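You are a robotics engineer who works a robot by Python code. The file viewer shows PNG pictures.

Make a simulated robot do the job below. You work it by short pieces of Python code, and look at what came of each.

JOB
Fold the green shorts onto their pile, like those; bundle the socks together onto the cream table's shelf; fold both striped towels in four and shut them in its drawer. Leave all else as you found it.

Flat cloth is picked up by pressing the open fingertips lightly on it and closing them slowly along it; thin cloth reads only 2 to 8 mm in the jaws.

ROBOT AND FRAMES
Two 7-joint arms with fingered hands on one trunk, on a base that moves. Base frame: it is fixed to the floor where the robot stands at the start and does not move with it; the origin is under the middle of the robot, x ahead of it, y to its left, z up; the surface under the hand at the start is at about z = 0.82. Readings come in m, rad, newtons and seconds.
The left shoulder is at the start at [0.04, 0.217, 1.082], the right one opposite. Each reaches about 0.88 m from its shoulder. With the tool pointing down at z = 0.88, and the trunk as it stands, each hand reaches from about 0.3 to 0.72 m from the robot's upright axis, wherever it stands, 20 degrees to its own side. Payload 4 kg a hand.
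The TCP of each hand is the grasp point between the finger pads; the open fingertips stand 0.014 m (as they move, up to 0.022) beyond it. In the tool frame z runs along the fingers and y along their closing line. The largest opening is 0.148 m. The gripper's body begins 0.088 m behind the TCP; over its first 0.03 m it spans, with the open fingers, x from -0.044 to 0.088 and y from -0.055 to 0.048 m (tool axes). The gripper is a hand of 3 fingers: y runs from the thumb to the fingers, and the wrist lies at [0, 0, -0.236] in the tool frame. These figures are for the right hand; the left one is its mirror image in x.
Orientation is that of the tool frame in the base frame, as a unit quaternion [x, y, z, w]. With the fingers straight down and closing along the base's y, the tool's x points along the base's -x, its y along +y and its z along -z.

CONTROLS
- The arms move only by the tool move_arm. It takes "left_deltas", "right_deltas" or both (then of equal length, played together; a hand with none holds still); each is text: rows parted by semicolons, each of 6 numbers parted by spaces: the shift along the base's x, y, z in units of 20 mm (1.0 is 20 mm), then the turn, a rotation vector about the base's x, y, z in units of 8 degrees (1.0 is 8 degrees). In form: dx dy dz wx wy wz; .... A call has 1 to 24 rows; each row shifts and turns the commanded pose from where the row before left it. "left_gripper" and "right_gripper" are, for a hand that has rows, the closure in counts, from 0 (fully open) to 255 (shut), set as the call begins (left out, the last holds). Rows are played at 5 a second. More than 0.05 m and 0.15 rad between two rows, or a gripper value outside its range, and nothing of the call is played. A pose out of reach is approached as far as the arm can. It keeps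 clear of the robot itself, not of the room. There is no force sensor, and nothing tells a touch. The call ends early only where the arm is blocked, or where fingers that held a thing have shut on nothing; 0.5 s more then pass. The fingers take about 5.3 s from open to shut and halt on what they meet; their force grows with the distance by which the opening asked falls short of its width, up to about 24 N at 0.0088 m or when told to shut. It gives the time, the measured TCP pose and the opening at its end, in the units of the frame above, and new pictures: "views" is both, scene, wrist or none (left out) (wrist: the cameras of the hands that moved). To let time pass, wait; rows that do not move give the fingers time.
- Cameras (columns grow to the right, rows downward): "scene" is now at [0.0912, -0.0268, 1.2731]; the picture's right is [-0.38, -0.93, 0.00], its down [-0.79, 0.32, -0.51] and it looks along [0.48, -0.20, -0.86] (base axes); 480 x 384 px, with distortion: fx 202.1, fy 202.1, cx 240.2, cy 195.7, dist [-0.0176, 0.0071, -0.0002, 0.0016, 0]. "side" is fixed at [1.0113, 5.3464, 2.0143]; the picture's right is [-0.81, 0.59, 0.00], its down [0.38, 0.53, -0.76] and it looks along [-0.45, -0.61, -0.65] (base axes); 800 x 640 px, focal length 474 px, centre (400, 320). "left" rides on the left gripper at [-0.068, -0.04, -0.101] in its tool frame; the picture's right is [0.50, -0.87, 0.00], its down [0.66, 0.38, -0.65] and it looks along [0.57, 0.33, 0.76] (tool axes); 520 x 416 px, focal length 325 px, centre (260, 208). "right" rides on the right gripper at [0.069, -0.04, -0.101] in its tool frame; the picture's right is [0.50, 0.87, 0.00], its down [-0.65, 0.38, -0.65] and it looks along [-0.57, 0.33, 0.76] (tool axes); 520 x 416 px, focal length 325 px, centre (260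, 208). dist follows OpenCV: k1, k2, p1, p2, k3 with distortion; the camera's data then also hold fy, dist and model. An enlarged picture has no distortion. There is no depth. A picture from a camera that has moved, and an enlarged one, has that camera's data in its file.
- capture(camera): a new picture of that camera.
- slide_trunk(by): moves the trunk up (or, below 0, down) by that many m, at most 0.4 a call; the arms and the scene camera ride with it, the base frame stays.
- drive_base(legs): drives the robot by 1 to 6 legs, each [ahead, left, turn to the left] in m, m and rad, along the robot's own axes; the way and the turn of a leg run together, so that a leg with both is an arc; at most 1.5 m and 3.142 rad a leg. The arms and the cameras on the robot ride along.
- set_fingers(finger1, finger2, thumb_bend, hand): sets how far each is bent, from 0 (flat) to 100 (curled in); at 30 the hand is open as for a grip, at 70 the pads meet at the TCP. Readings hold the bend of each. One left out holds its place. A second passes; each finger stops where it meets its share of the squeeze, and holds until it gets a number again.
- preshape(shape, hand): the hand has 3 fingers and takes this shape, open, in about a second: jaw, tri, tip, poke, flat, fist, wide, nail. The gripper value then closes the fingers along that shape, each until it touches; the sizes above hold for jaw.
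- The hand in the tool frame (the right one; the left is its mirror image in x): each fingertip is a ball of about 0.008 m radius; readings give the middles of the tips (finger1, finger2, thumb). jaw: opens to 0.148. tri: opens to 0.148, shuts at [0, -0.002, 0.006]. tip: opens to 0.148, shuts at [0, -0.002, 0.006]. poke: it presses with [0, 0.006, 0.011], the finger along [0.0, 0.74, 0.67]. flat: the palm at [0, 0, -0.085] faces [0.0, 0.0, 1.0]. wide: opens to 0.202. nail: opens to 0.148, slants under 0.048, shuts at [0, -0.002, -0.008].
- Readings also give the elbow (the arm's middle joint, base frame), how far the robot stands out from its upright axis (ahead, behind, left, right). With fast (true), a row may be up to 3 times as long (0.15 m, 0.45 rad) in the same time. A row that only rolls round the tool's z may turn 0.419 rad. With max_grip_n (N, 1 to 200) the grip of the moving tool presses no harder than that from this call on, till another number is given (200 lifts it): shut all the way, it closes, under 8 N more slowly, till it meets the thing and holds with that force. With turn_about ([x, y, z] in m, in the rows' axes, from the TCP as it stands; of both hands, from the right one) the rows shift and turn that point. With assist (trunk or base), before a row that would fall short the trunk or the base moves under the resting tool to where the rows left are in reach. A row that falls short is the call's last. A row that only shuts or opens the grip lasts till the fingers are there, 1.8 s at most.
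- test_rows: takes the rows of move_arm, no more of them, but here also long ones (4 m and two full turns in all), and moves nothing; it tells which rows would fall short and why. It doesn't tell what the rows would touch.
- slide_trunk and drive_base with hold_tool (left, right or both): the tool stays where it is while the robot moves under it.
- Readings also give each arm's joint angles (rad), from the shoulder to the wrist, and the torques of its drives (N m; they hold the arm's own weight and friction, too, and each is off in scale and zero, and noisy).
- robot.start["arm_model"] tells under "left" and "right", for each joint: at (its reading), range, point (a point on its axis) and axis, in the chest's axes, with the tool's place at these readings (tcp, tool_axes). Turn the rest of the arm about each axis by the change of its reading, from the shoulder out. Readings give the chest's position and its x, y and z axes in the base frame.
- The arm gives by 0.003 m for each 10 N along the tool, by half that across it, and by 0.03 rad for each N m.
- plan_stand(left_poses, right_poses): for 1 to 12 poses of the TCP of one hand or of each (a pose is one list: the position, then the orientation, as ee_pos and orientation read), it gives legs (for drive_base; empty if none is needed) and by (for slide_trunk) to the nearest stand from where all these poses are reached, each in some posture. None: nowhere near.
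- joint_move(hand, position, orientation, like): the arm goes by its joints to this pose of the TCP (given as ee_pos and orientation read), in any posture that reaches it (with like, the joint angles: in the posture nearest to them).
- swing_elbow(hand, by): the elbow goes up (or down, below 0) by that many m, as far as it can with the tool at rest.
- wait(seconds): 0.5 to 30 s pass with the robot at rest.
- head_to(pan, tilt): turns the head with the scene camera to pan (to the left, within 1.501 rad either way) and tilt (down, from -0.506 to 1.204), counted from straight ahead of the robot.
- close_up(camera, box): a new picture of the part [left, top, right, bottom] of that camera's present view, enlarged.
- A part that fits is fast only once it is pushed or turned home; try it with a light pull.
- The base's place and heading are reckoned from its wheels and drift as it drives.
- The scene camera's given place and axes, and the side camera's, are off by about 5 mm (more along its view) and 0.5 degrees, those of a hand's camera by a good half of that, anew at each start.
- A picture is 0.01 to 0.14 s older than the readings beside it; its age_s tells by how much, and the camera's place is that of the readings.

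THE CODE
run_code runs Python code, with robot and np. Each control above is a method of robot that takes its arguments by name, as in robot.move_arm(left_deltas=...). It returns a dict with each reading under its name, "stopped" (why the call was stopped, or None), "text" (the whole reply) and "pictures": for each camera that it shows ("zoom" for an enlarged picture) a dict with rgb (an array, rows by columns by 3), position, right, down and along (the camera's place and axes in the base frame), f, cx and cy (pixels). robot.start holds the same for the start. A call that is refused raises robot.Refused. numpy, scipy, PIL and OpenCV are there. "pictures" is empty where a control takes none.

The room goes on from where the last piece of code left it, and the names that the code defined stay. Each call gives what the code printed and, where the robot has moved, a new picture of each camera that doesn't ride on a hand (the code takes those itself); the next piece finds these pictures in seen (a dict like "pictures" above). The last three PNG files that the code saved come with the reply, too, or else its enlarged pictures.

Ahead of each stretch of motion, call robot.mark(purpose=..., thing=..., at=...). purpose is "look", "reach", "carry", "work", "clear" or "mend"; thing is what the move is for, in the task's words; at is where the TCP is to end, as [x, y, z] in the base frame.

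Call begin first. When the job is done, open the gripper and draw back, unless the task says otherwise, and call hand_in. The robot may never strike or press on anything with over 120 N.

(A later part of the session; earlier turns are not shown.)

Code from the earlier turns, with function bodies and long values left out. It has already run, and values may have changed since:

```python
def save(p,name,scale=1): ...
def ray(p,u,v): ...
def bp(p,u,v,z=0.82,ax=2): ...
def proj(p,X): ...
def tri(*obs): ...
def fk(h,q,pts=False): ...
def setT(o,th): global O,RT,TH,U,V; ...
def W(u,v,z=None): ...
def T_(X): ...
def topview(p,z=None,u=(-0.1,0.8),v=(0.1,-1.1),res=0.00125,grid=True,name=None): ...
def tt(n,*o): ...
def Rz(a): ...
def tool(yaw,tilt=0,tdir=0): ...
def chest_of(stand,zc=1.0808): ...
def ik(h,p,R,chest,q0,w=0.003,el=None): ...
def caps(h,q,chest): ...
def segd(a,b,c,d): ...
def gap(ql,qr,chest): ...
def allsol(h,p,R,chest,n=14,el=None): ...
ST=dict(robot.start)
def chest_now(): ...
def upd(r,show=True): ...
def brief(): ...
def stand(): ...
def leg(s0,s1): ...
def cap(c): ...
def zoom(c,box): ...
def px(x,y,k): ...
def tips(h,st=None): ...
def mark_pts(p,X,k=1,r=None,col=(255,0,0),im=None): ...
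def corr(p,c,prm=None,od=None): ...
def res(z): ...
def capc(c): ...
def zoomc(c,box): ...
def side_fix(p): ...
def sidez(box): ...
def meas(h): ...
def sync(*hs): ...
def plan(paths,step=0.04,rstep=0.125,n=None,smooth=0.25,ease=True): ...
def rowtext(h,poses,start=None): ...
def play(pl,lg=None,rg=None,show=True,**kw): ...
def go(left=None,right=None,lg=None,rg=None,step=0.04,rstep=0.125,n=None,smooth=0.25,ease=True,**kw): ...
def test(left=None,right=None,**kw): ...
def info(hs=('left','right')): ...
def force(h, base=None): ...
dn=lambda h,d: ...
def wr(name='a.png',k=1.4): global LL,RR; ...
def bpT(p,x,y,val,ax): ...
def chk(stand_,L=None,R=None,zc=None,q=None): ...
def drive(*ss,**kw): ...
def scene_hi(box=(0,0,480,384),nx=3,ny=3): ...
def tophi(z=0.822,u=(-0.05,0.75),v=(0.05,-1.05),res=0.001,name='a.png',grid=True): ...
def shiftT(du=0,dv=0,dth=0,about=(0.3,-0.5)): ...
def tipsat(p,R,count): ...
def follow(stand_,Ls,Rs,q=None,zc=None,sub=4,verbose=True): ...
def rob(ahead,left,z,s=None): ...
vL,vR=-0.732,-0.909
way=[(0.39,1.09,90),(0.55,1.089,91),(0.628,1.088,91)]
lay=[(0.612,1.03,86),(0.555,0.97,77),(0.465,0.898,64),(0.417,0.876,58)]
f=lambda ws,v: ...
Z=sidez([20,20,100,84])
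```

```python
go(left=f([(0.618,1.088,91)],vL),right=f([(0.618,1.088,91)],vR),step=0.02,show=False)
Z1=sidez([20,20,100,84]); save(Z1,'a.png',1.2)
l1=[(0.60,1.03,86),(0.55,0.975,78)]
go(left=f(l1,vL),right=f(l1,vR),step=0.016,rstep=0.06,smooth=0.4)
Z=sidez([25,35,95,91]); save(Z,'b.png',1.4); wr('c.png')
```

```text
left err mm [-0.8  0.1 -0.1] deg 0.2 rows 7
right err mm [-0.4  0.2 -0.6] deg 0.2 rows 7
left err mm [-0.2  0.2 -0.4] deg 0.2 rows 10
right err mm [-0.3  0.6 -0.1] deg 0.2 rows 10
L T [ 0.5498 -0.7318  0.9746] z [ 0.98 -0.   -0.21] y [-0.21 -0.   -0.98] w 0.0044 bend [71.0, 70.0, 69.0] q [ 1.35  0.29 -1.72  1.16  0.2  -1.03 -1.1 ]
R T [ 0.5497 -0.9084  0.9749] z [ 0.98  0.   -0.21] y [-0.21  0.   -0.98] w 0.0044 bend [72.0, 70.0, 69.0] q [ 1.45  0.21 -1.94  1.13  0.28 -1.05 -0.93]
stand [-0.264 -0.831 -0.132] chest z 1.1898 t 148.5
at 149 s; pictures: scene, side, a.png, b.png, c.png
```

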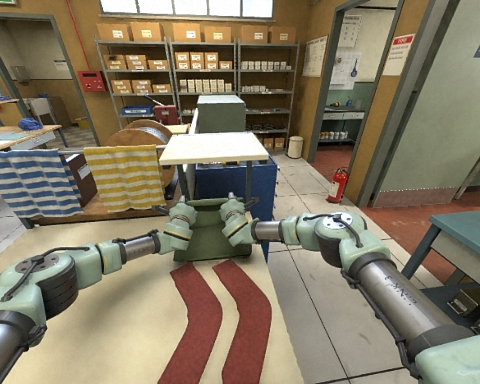

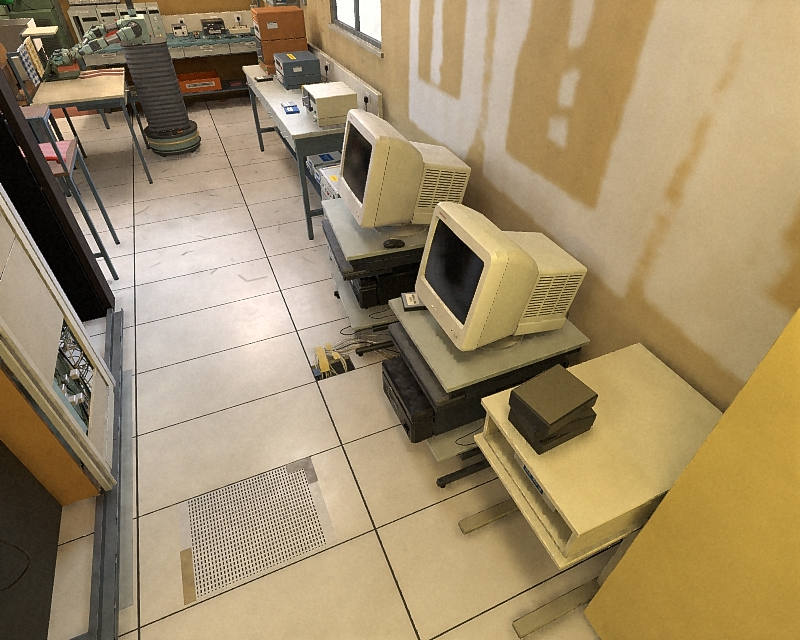

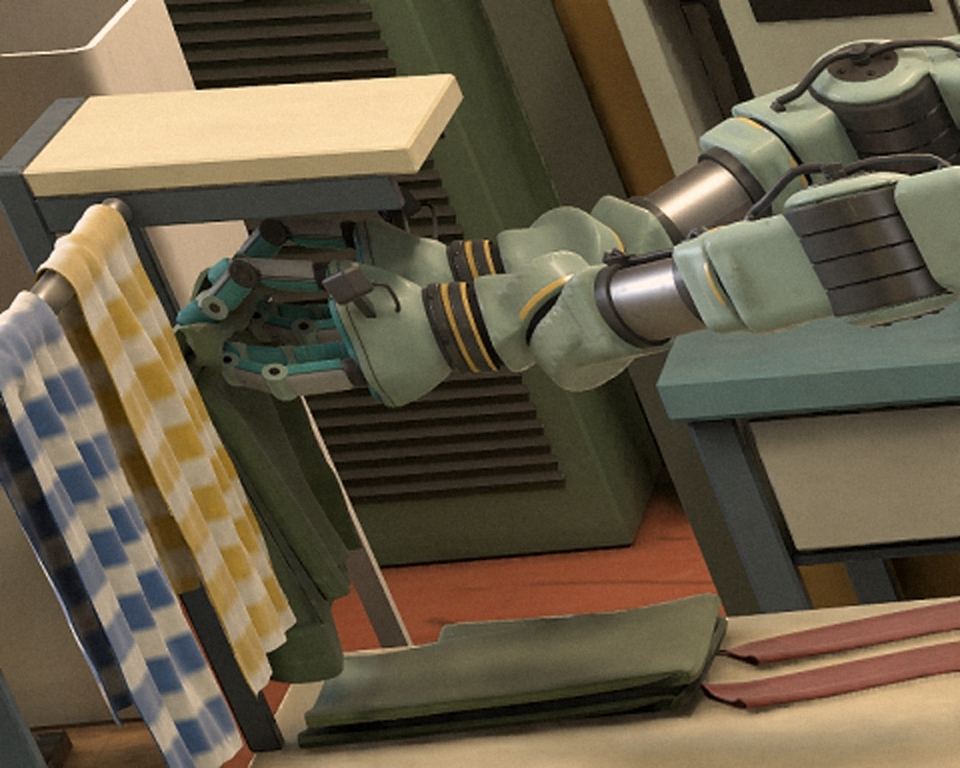

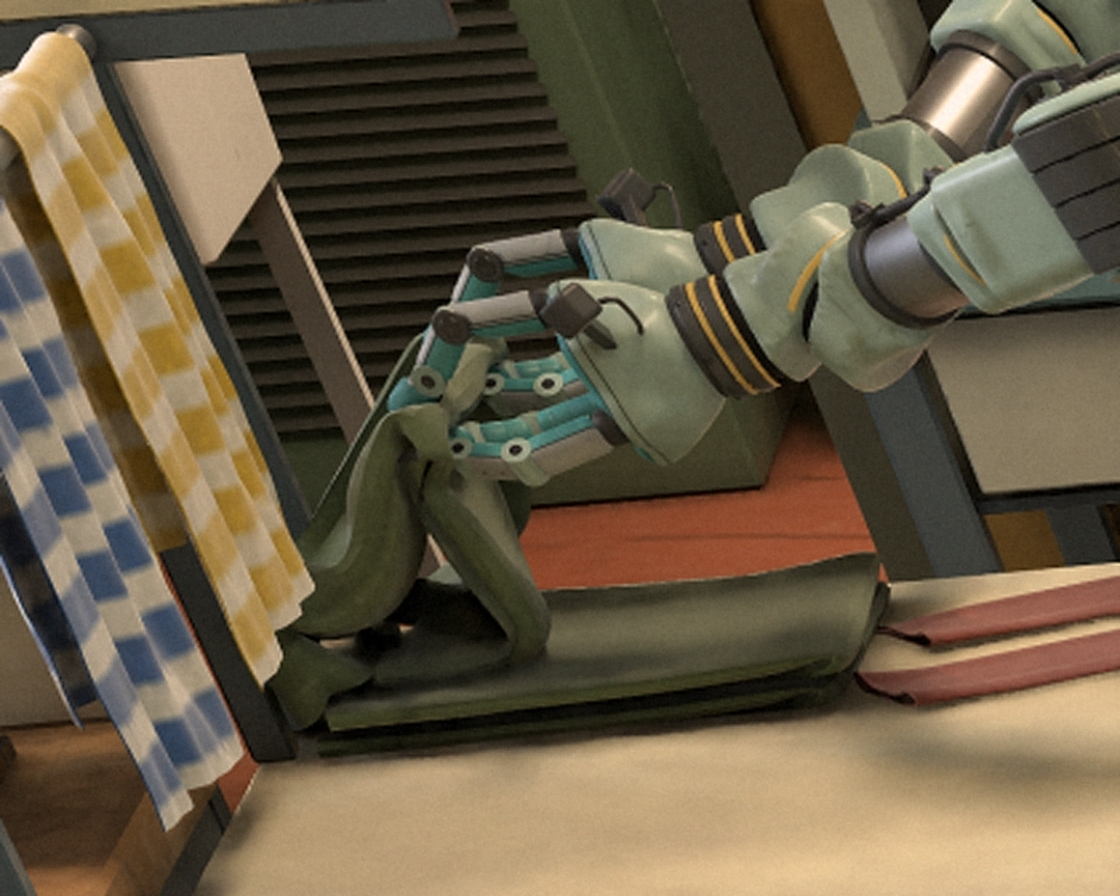

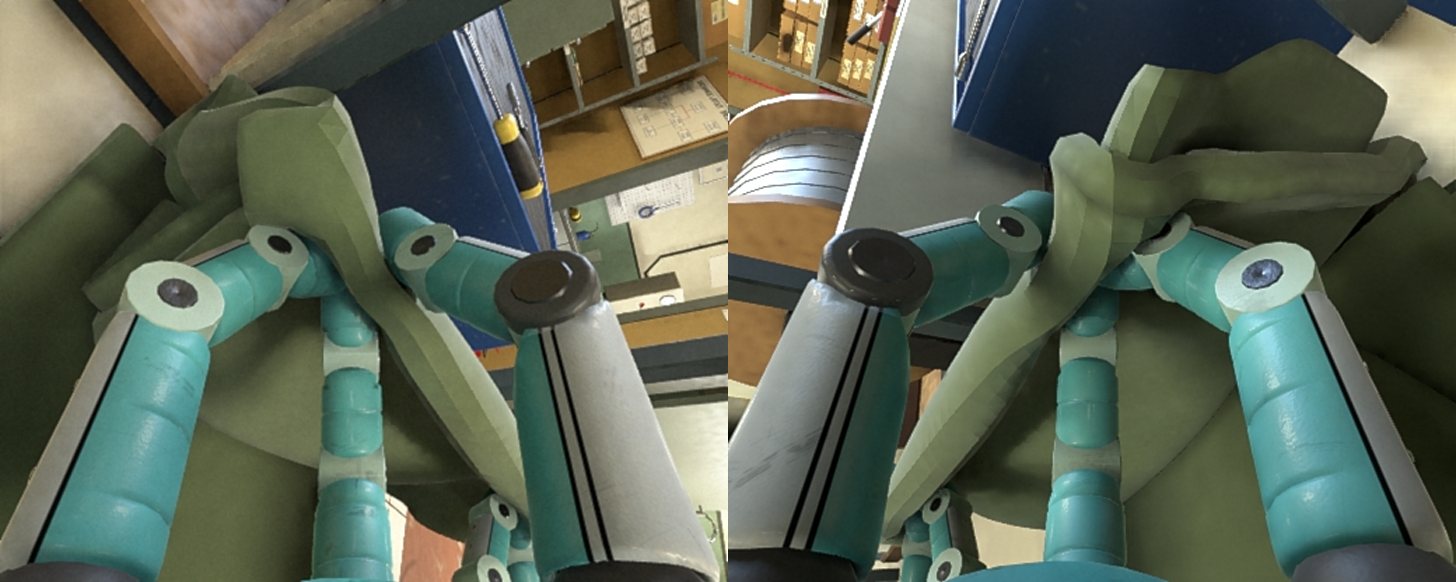

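```python
robot.mark(purpose='carry',thing='green shorts',at=W(0.425,vL,0.89).tolist())
l2=[(0.485,0.945,70),(0.425,0.893,60)]
go(left=f(l2,vL),right=f(l2,vR),step=0.016,rstep=0.06,smooth=0.4)
Z=sidez([30,45,95,97]); save(Z,'b.png',1.4); wr('c.png')
Zl=zoomc('scene',[150,190,280,294]); save(Zl,'a.png',2)
```

```text
left err mm [-0.7  0.  -0.2] deg 0.2 rows 11
right err mm [-0.9  0.1 -0.2] deg 0.3 rows 11
L T [ 0.4243 -0.732   0.8928] z [ 0.87 -0.   -0.5 ] y [-0.5   0.   -0.87] w 0.0041 bend [71.0, 70.0, 69.0] q [ 1.28  0.44 -1.72  1.64  0.57 -1.39 -1.11]
R T [ 0.4241 -0.9089  0.8928] z [ 0.87  0.   -0.5 ] y [-0.5  -0.   -0.87] w 0.0044 bend [72.0, 69.0, 69.0] q [ 1.42  0.35 -1.94  1.61  0.63 -1.38 -0.93]
stand [-0.264 -0.831 -0.132] chest z 1.1897 t 151.2
at 151 s; pictures: scene, side, b.png, c.png, a.png
```

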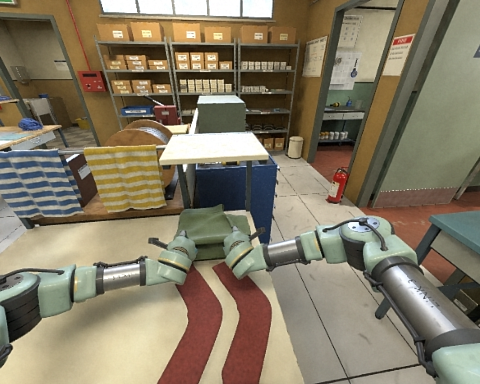

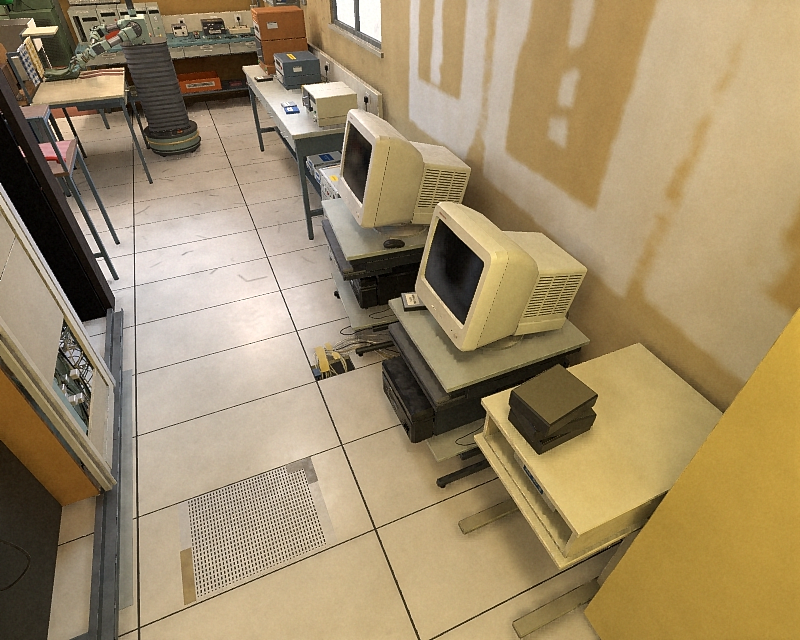

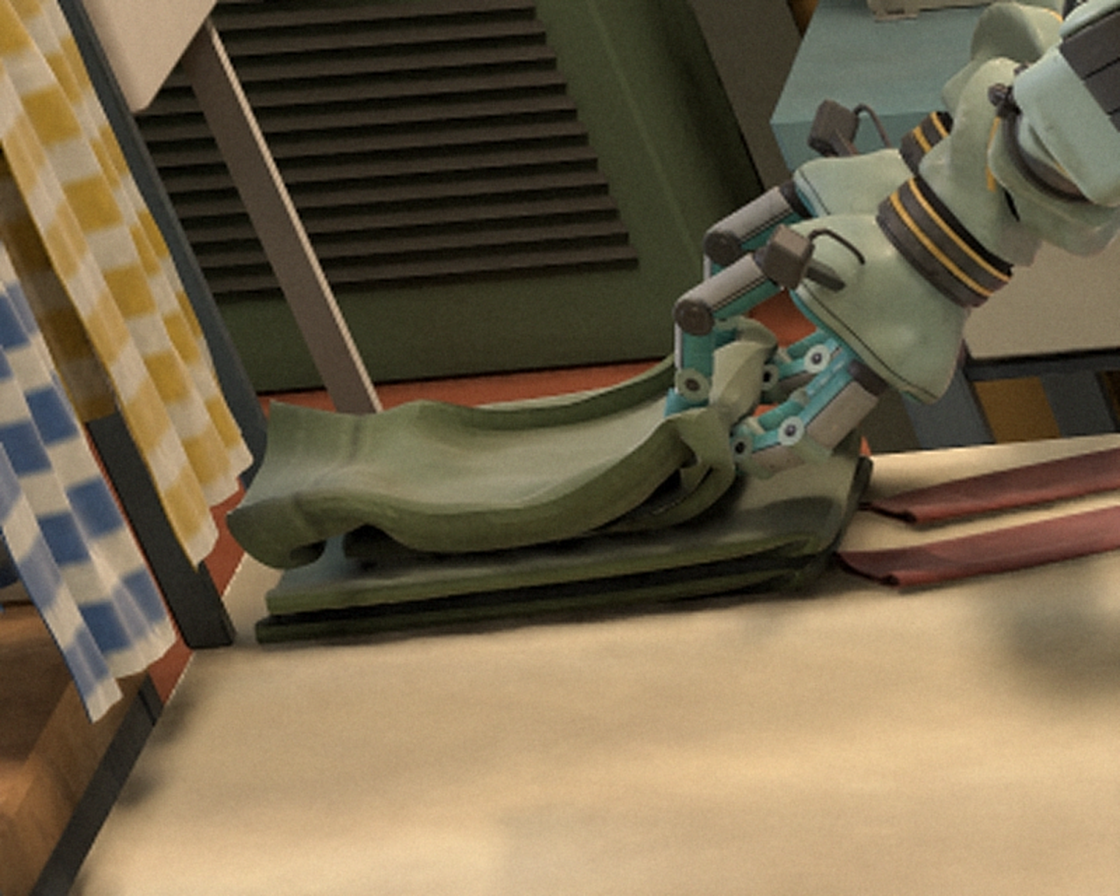

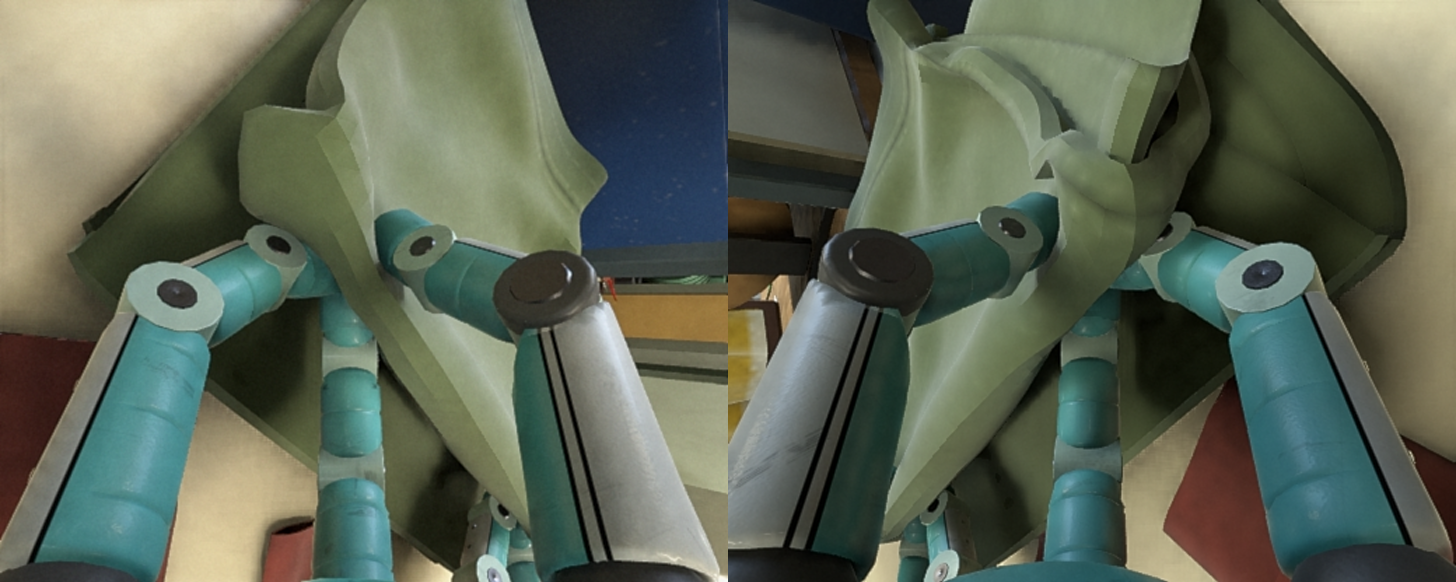

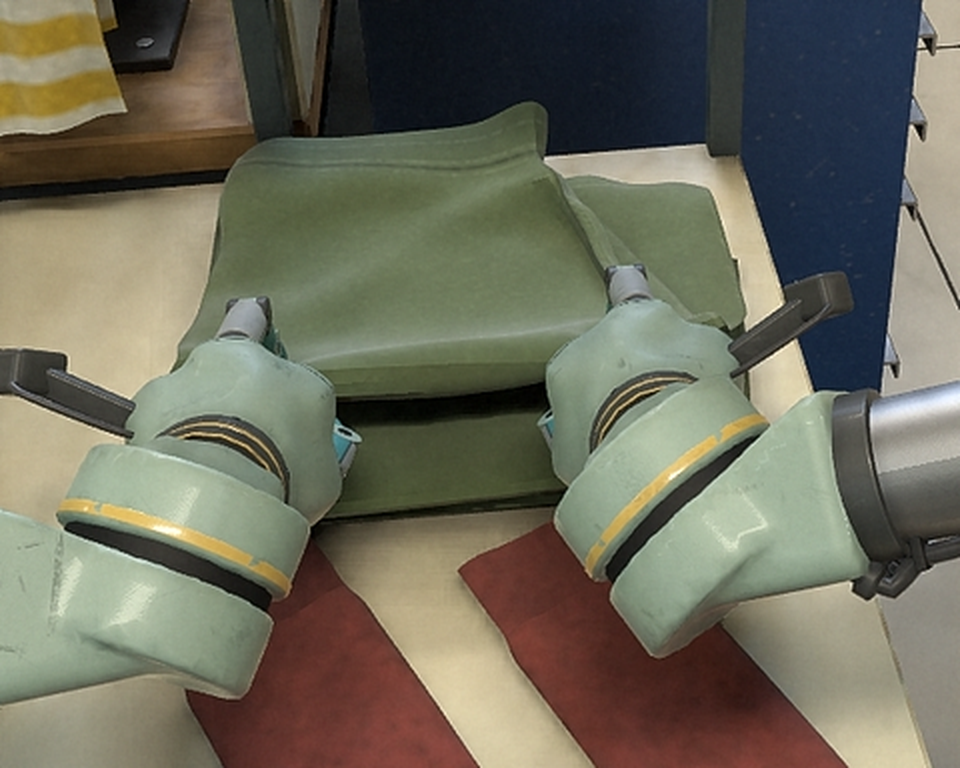

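```python
Zd=sidez([40,66,64,85]); im=Zd['rgb']; save(255*(im/255.)**0.65,'a.png',1.3)
tophi(z=0.87,u=(0.3,0.75),v=(-0.6,-1.05),res=0.0006,name='b.png')
Zw=zoomc('left',[120,0,470,200]); save(255*(Zw['rgb']/255.)**0.8,'c.png',1.8)
```

```text
at 151 s; pictures: a.png, b.png, c.png
```

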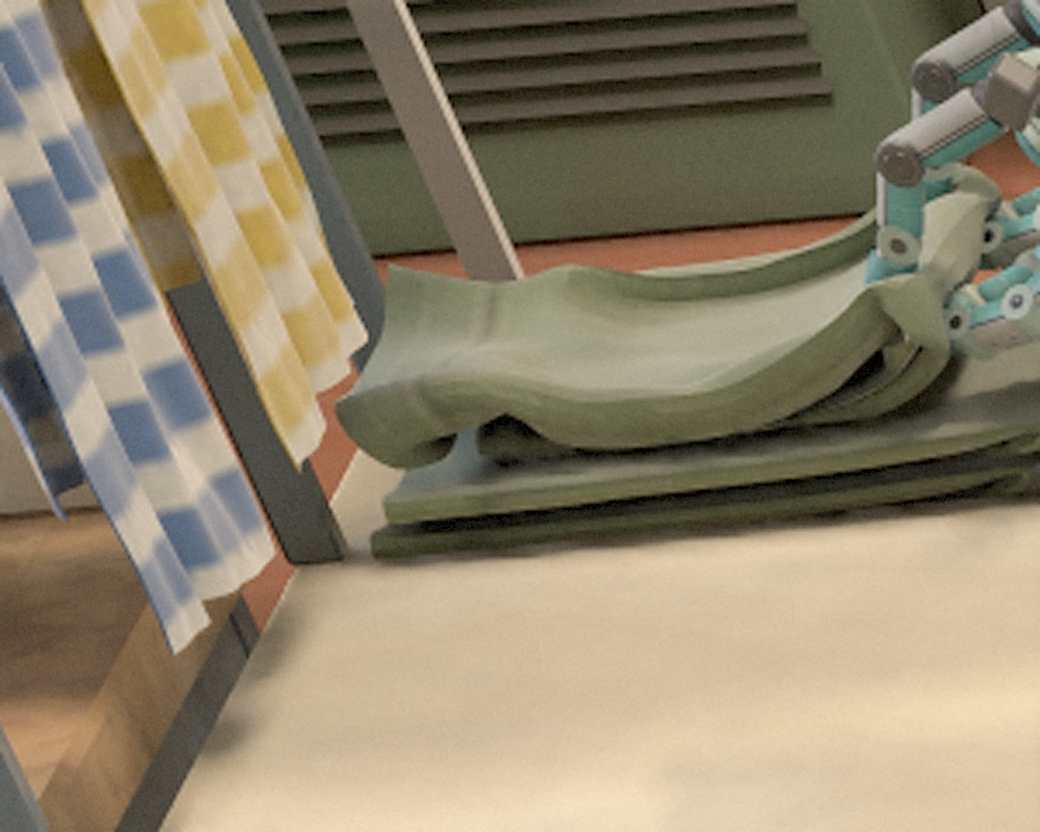

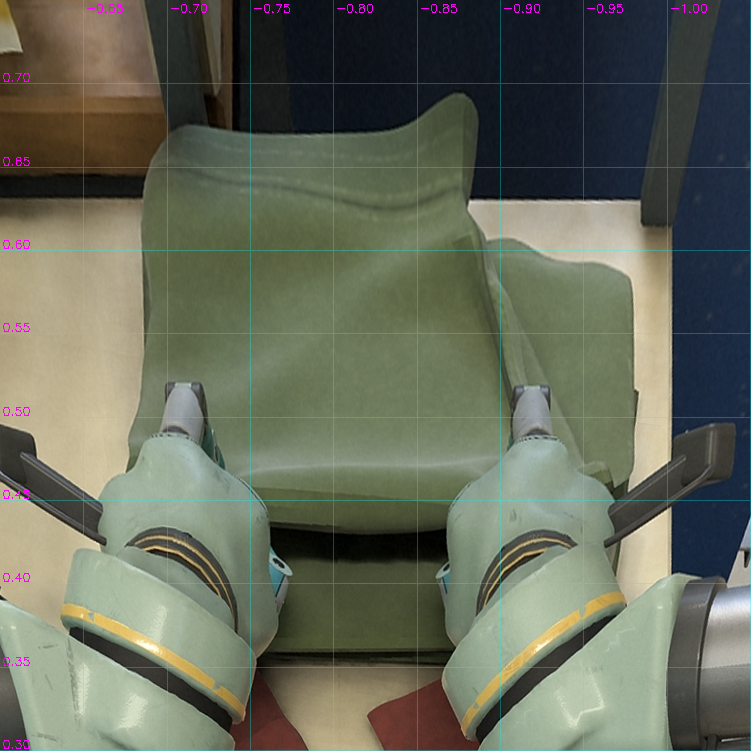

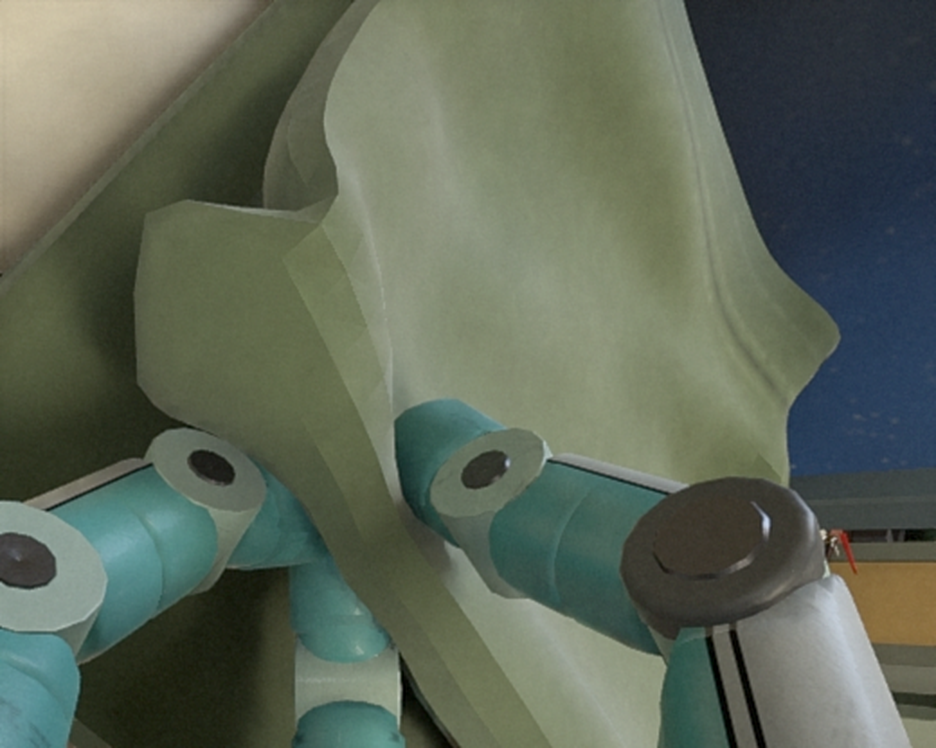

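```python
robot.mark(purpose='mend',thing='green shorts',at=W(0.60,vL,1.088).tolist())
l3=[(0.46,0.98,76),(0.53,1.07,89),(0.585,1.089,91)]
go(left=f(l3,vL),right=f(l3,vR),step=0.025,rstep=0.08,smooth=0.4)
Zd=sidez([28,45,76,85]); im=Zd['rgb']; save(255*(im/255.)**0.7,'a.png',1.3)
Zl=zoomc('scene',[160,170,270,258]); save(255*(Zl['rgb']/255.)**0.7,'b.png',2)
```

```text
left err mm [-0.1  0.2 -0.2] deg 0.3 rows 12
right err mm [-0.   0.4 -0.1] deg 0.2 rows 12
L T [ 0.5849 -0.7318  1.0888] z [ 1.   -0.    0.01] y [ 0.01 -0.   -1.  ] w 0.0041 bend [71.0, 70.0, 69.0] q [ 1.46  0.25 -1.72  1.06  0.04 -0.99 -1.01]
R T [ 0.585  -0.9086  1.0889] z [1.   0.   0.02] y [ 0.02 -0.   -1.  ] w 0.0044 bend [72.0, 70.0, 69.0] q [ 1.55  0.18 -1.93  1.02  0.14 -1.02 -0.86]
stand [-0.264 -0.831 -0.132] chest z 1.1892 t 154.1
at 156 s; pictures: scene, side, a.png, b.png
```

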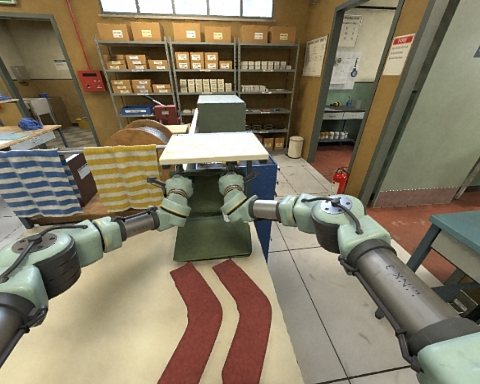

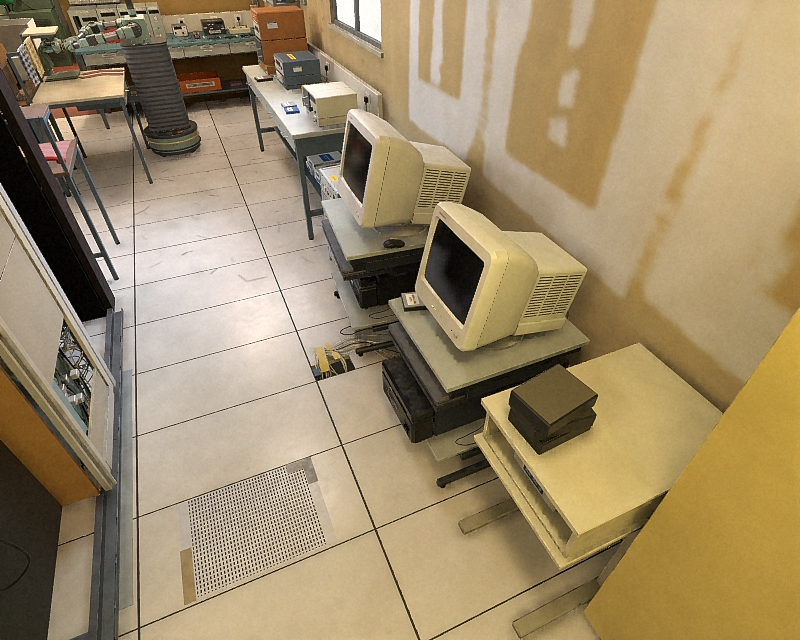

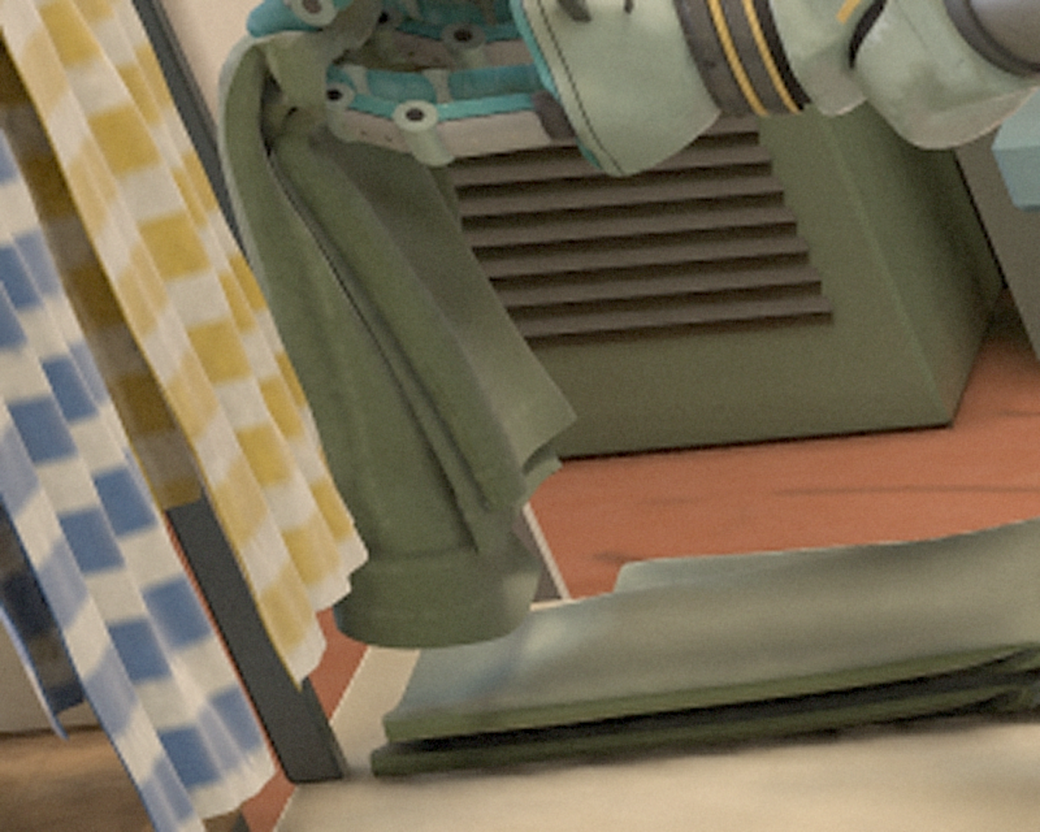

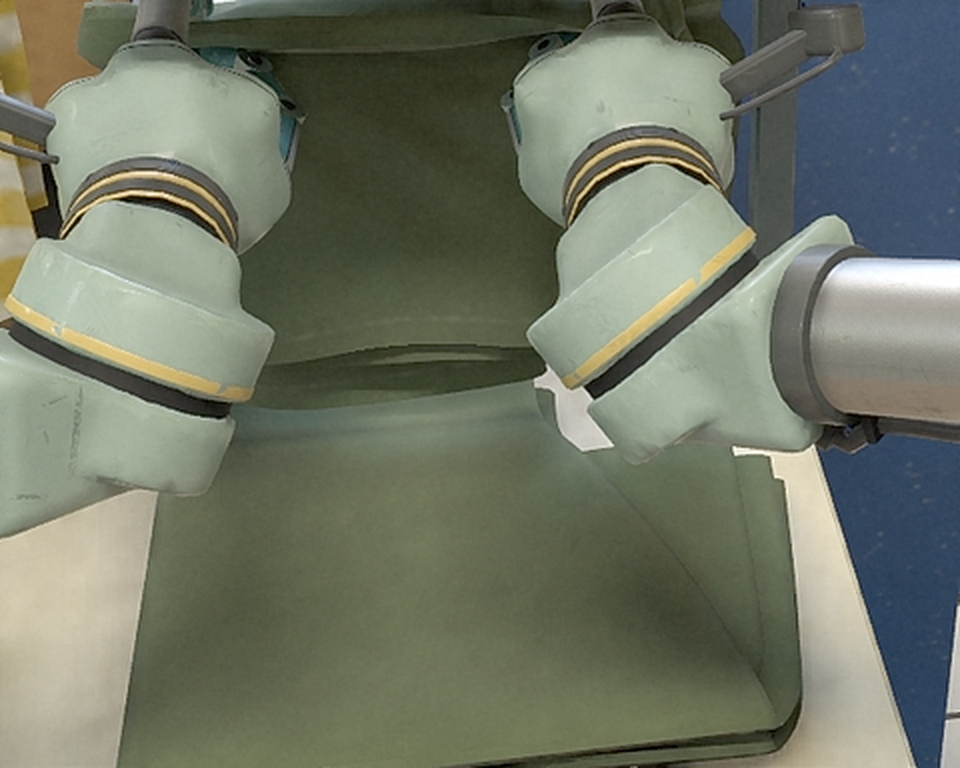

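```python
robot.mark(purpose='mend',thing='green shorts',at=W(0.41,vL,0.885).tolist())
go(left=f([(0.632,1.083,90)],vL),right=f([(0.632,1.083,90)],vR),step=0.015,show=False)
l4=[(0.605,1.064,88),(0.555,1.032,85),(0.49,0.975,75)]
go(left=f(l4,vL),right=f(l4,vR),step=0.018,rstep=0.06,smooth=0.4,show=False)
Zd=sidez([32,52,76,87]); im=Zd['rgb']; save(255*(im/255.)**0.7,'a.png',1.2)
l5=[(0.437,0.915,64),(0.412,0.886,60)]
go(left=f(l5,vL),right=f(l5,vR),step=0.016,rstep=0.06,smooth=0.4)
Zd=sidez([36,56,80,91]); im=Zd['rgb']; save(255*(im/255.)**0.7,'b.png',1.3)
tophi(z=0.865,u=(0.3,0.75),v=(-0.6,-1.05),res=0.0006,name='c.png');
```

```text
left err mm [ 2.4 -0.3 -0.6] deg 0.2 rows 5
right err mm [ 3.1  1.8 -1. ] deg 0.2 rows 5
left err mm [-0.8 -0.2 -0.5] deg 0.1 rows 11
right err mm [-0.2 -0.5  0.4] deg 0.3 rows 11
left err mm [-1.1 -0.2  0.1] deg 0.3 rows 9
right err mm [-0.9  0.1 -0.3] deg 0.2 rows 9
L T [ 0.4109 -0.7322  0.8861] z [ 0.87 -0.   -0.5 ] y [-0.5   0.   -0.87] w 0.0041 bend [71.0, 70.0, 69.0] q [ 1.27  0.45 -1.73  1.68  0.57 -1.43 -1.07]
R T [ 0.4111 -0.9089  0.8857] z [ 0.87  0.   -0.5 ] y [-0.5  -0.   -0.87] w 0.0048 bend [72.0, 69.0, 69.0] q [ 1.41  0.36 -1.94  1.66  0.62 -1.42 -0.89]
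stand [-0.264 -0.831 -0.132] chest z 1.1898 t 163.1
at 163 s; pictures: scene, side, a.png, b.png, c.png
```

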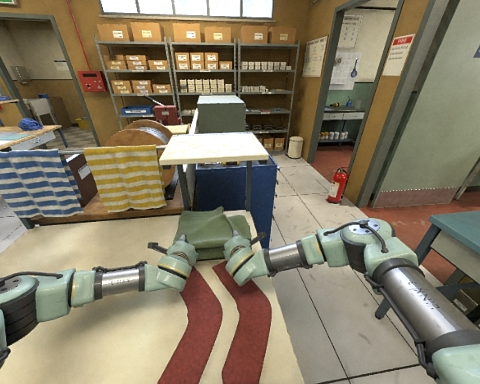

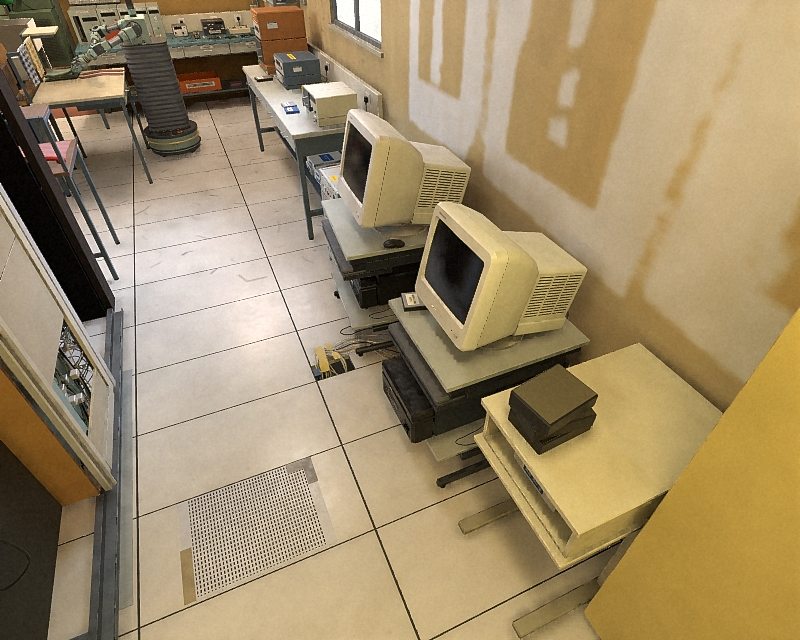

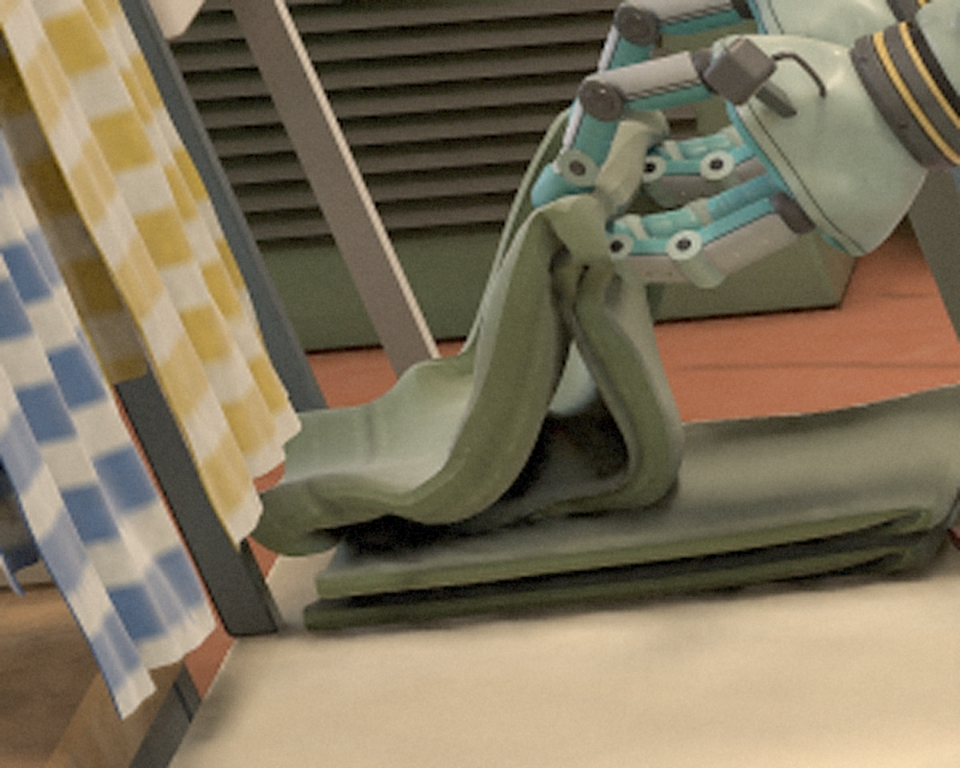

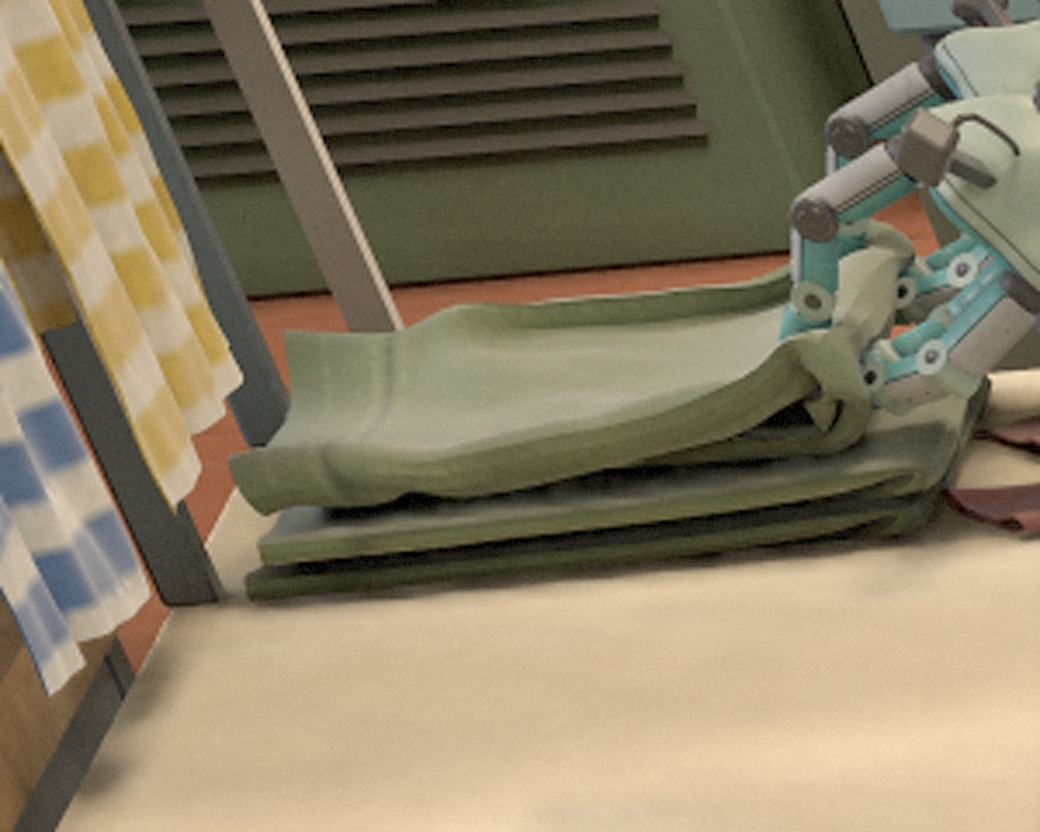

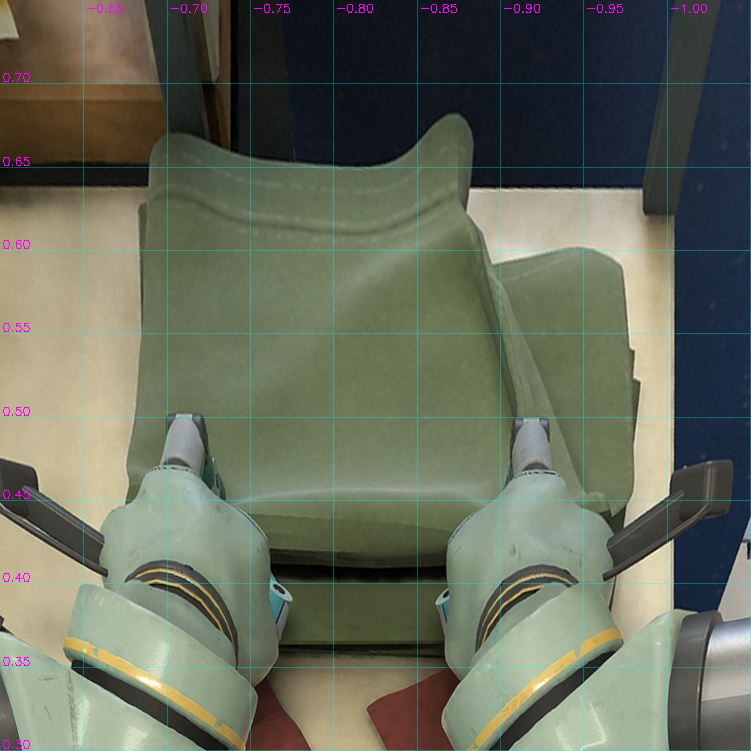

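```python
robot.mark(purpose='clear',thing='green shorts',at=W(0.30,vL,0.93).tolist())
go(left=f([(0.406,0.883,62)],vL),right=f([(0.406,0.883,62)],vR),n=1,show=False)
for h in ('left','right'): upd(robot.set_fingers(finger1=66,finger2=66,thumb_bend=44,hand=h),show=False)
wr('a.png')
go(left=f([(0.365,0.885,60),(0.33,0.91,50)],vL),right=f([(0.365,0.885,60),(0.33,0.91,50)],vR),step=0.015)
Zd=sidez([36,56,80,91]); im=Zd['rgb']; save(255*(im/255.)**0.7,'b.png',1.3)
tophi(z=0.865,u=(0.3,0.75),v=(-0.6,-1.05),res=0.0006,name='c.png');
```

```text
left err mm [-0.9 -0.  -0.1] deg 0.2 rows 1
right err mm [-0.5  0.1  0.3] deg 0.1 rows 1
left err mm [-0.6 -0.3  0.3] deg 0.3 rows 7
right err mm [-0.6 -0.2 -0.1] deg 0.1 rows 7
L T [ 0.3294 -0.7323  0.9103] z [ 0.77 -0.   -0.64] y [-0.64  0.   -0.77] w 0.0507 bend [66.0, 66.0, 45.0] q [ 1.32  0.52 -1.67  2.    0.93 -1.74 -1.  ]
R T [ 0.3294 -0.9092  0.9099] z [ 0.77  0.   -0.64] y [-0.64  0.   -0.77] w 0.0496 bend [66.0, 66.0, 45.0] q [ 1.48  0.43 -1.89  1.97  0.96 -1.67 -0.83]
stand [-0.264 -0.831 -0.132] chest z 1.1891 t 170.0
at 170 s; pictures: scene, side, a.png, b.png, c.png
```

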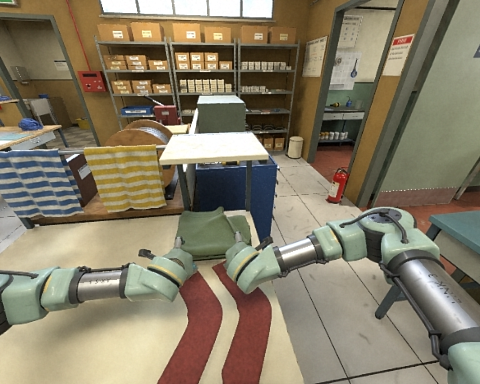

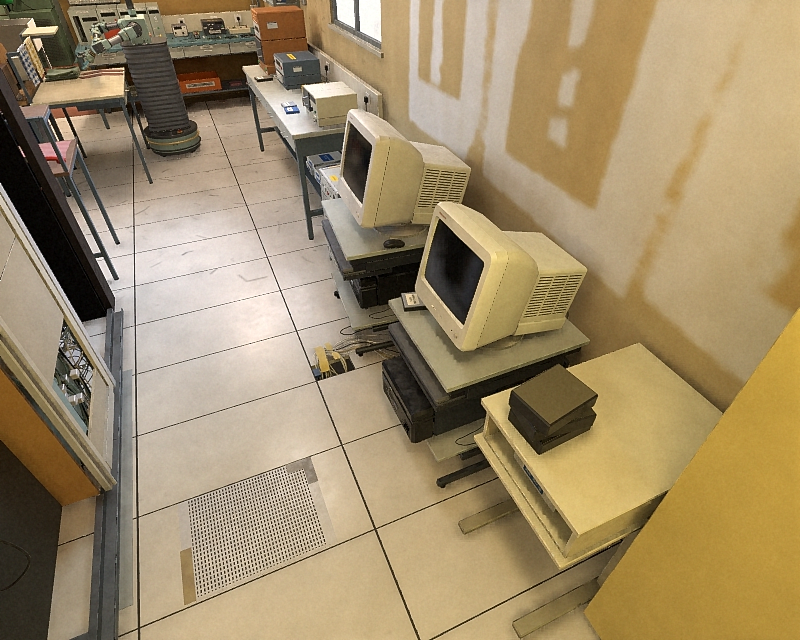

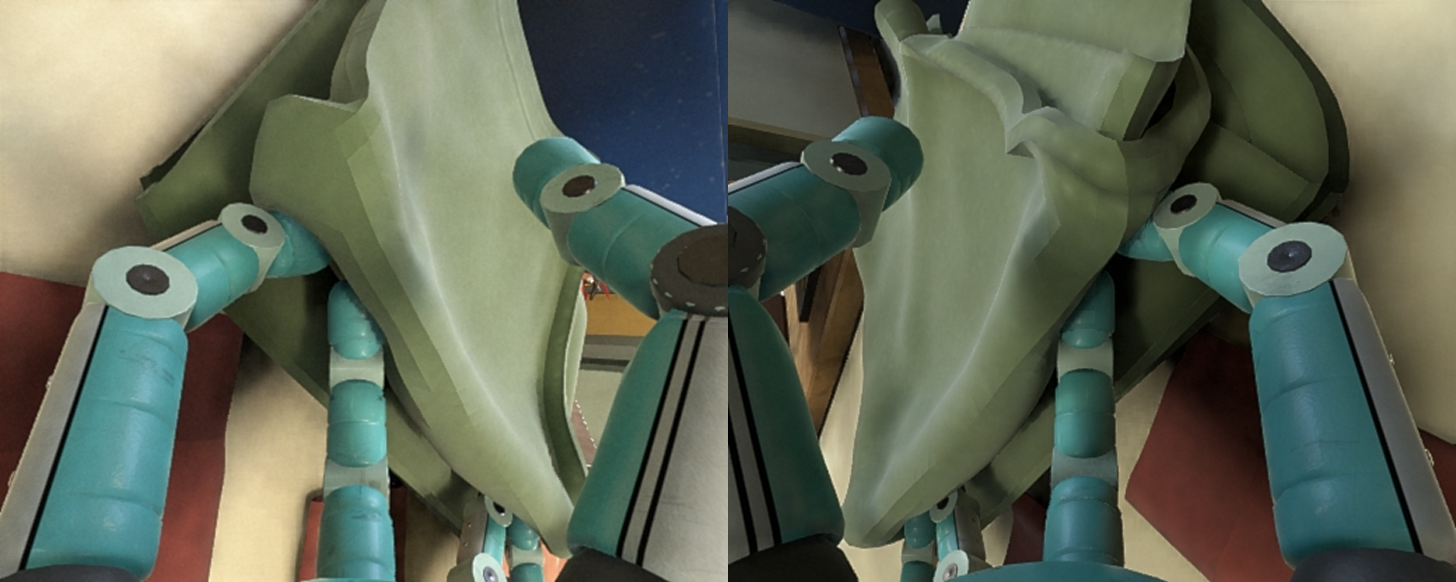

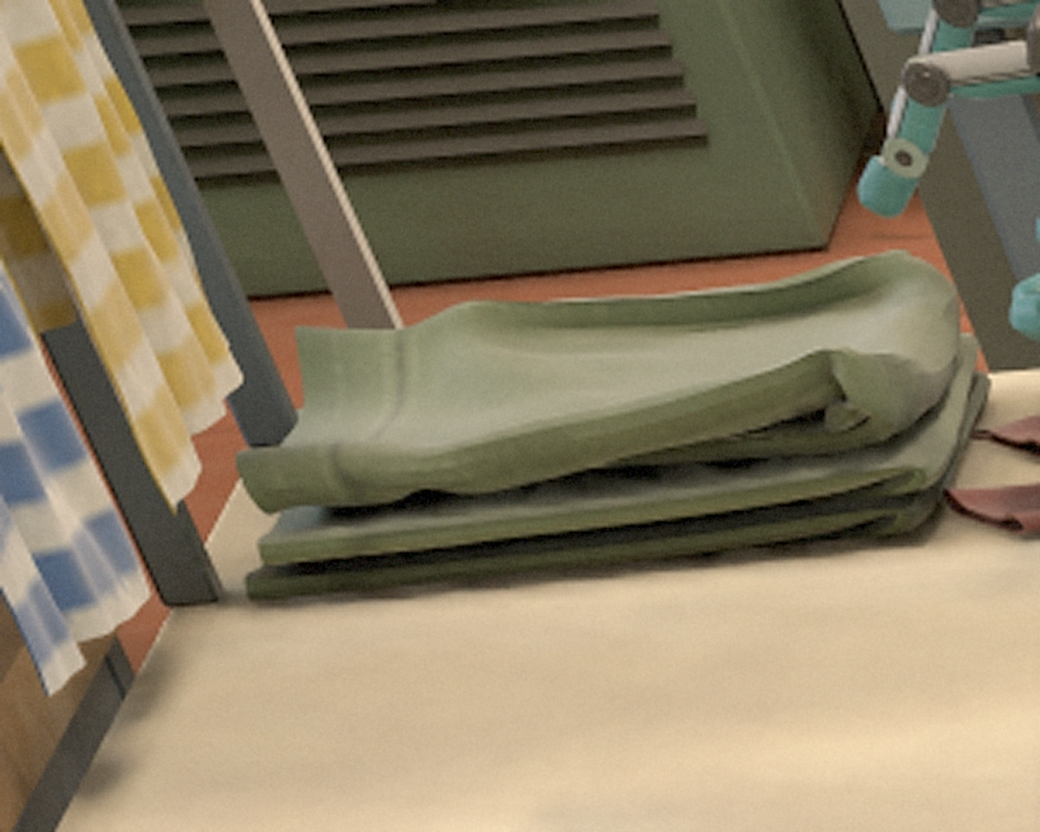

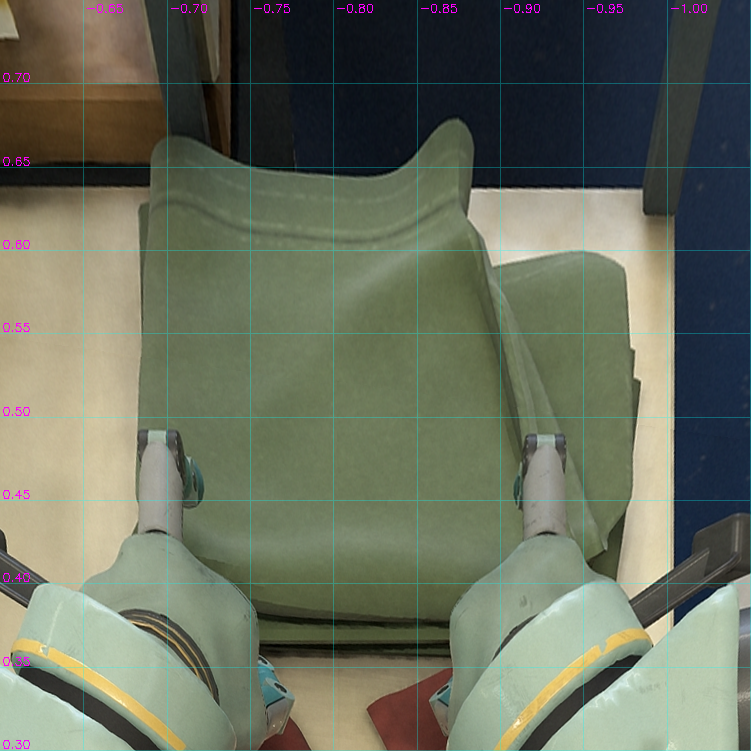

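```python
robot.mark(purpose='look',thing='socks',at=ST['left_ee_pos'])
upd(robot.head_to(pan=0.0,tilt=0.85),show=False)
tophi(z=0.822,u=(-0.05,0.45),v=(-0.58,-1.08),res=0.0006,name='a.png');
Zl=zoomc('scene',[170,230,330,358]); save(Zl,'b.png',2)
```

```text
at 171 s; pictures: scene, side, a.png, b.png
```

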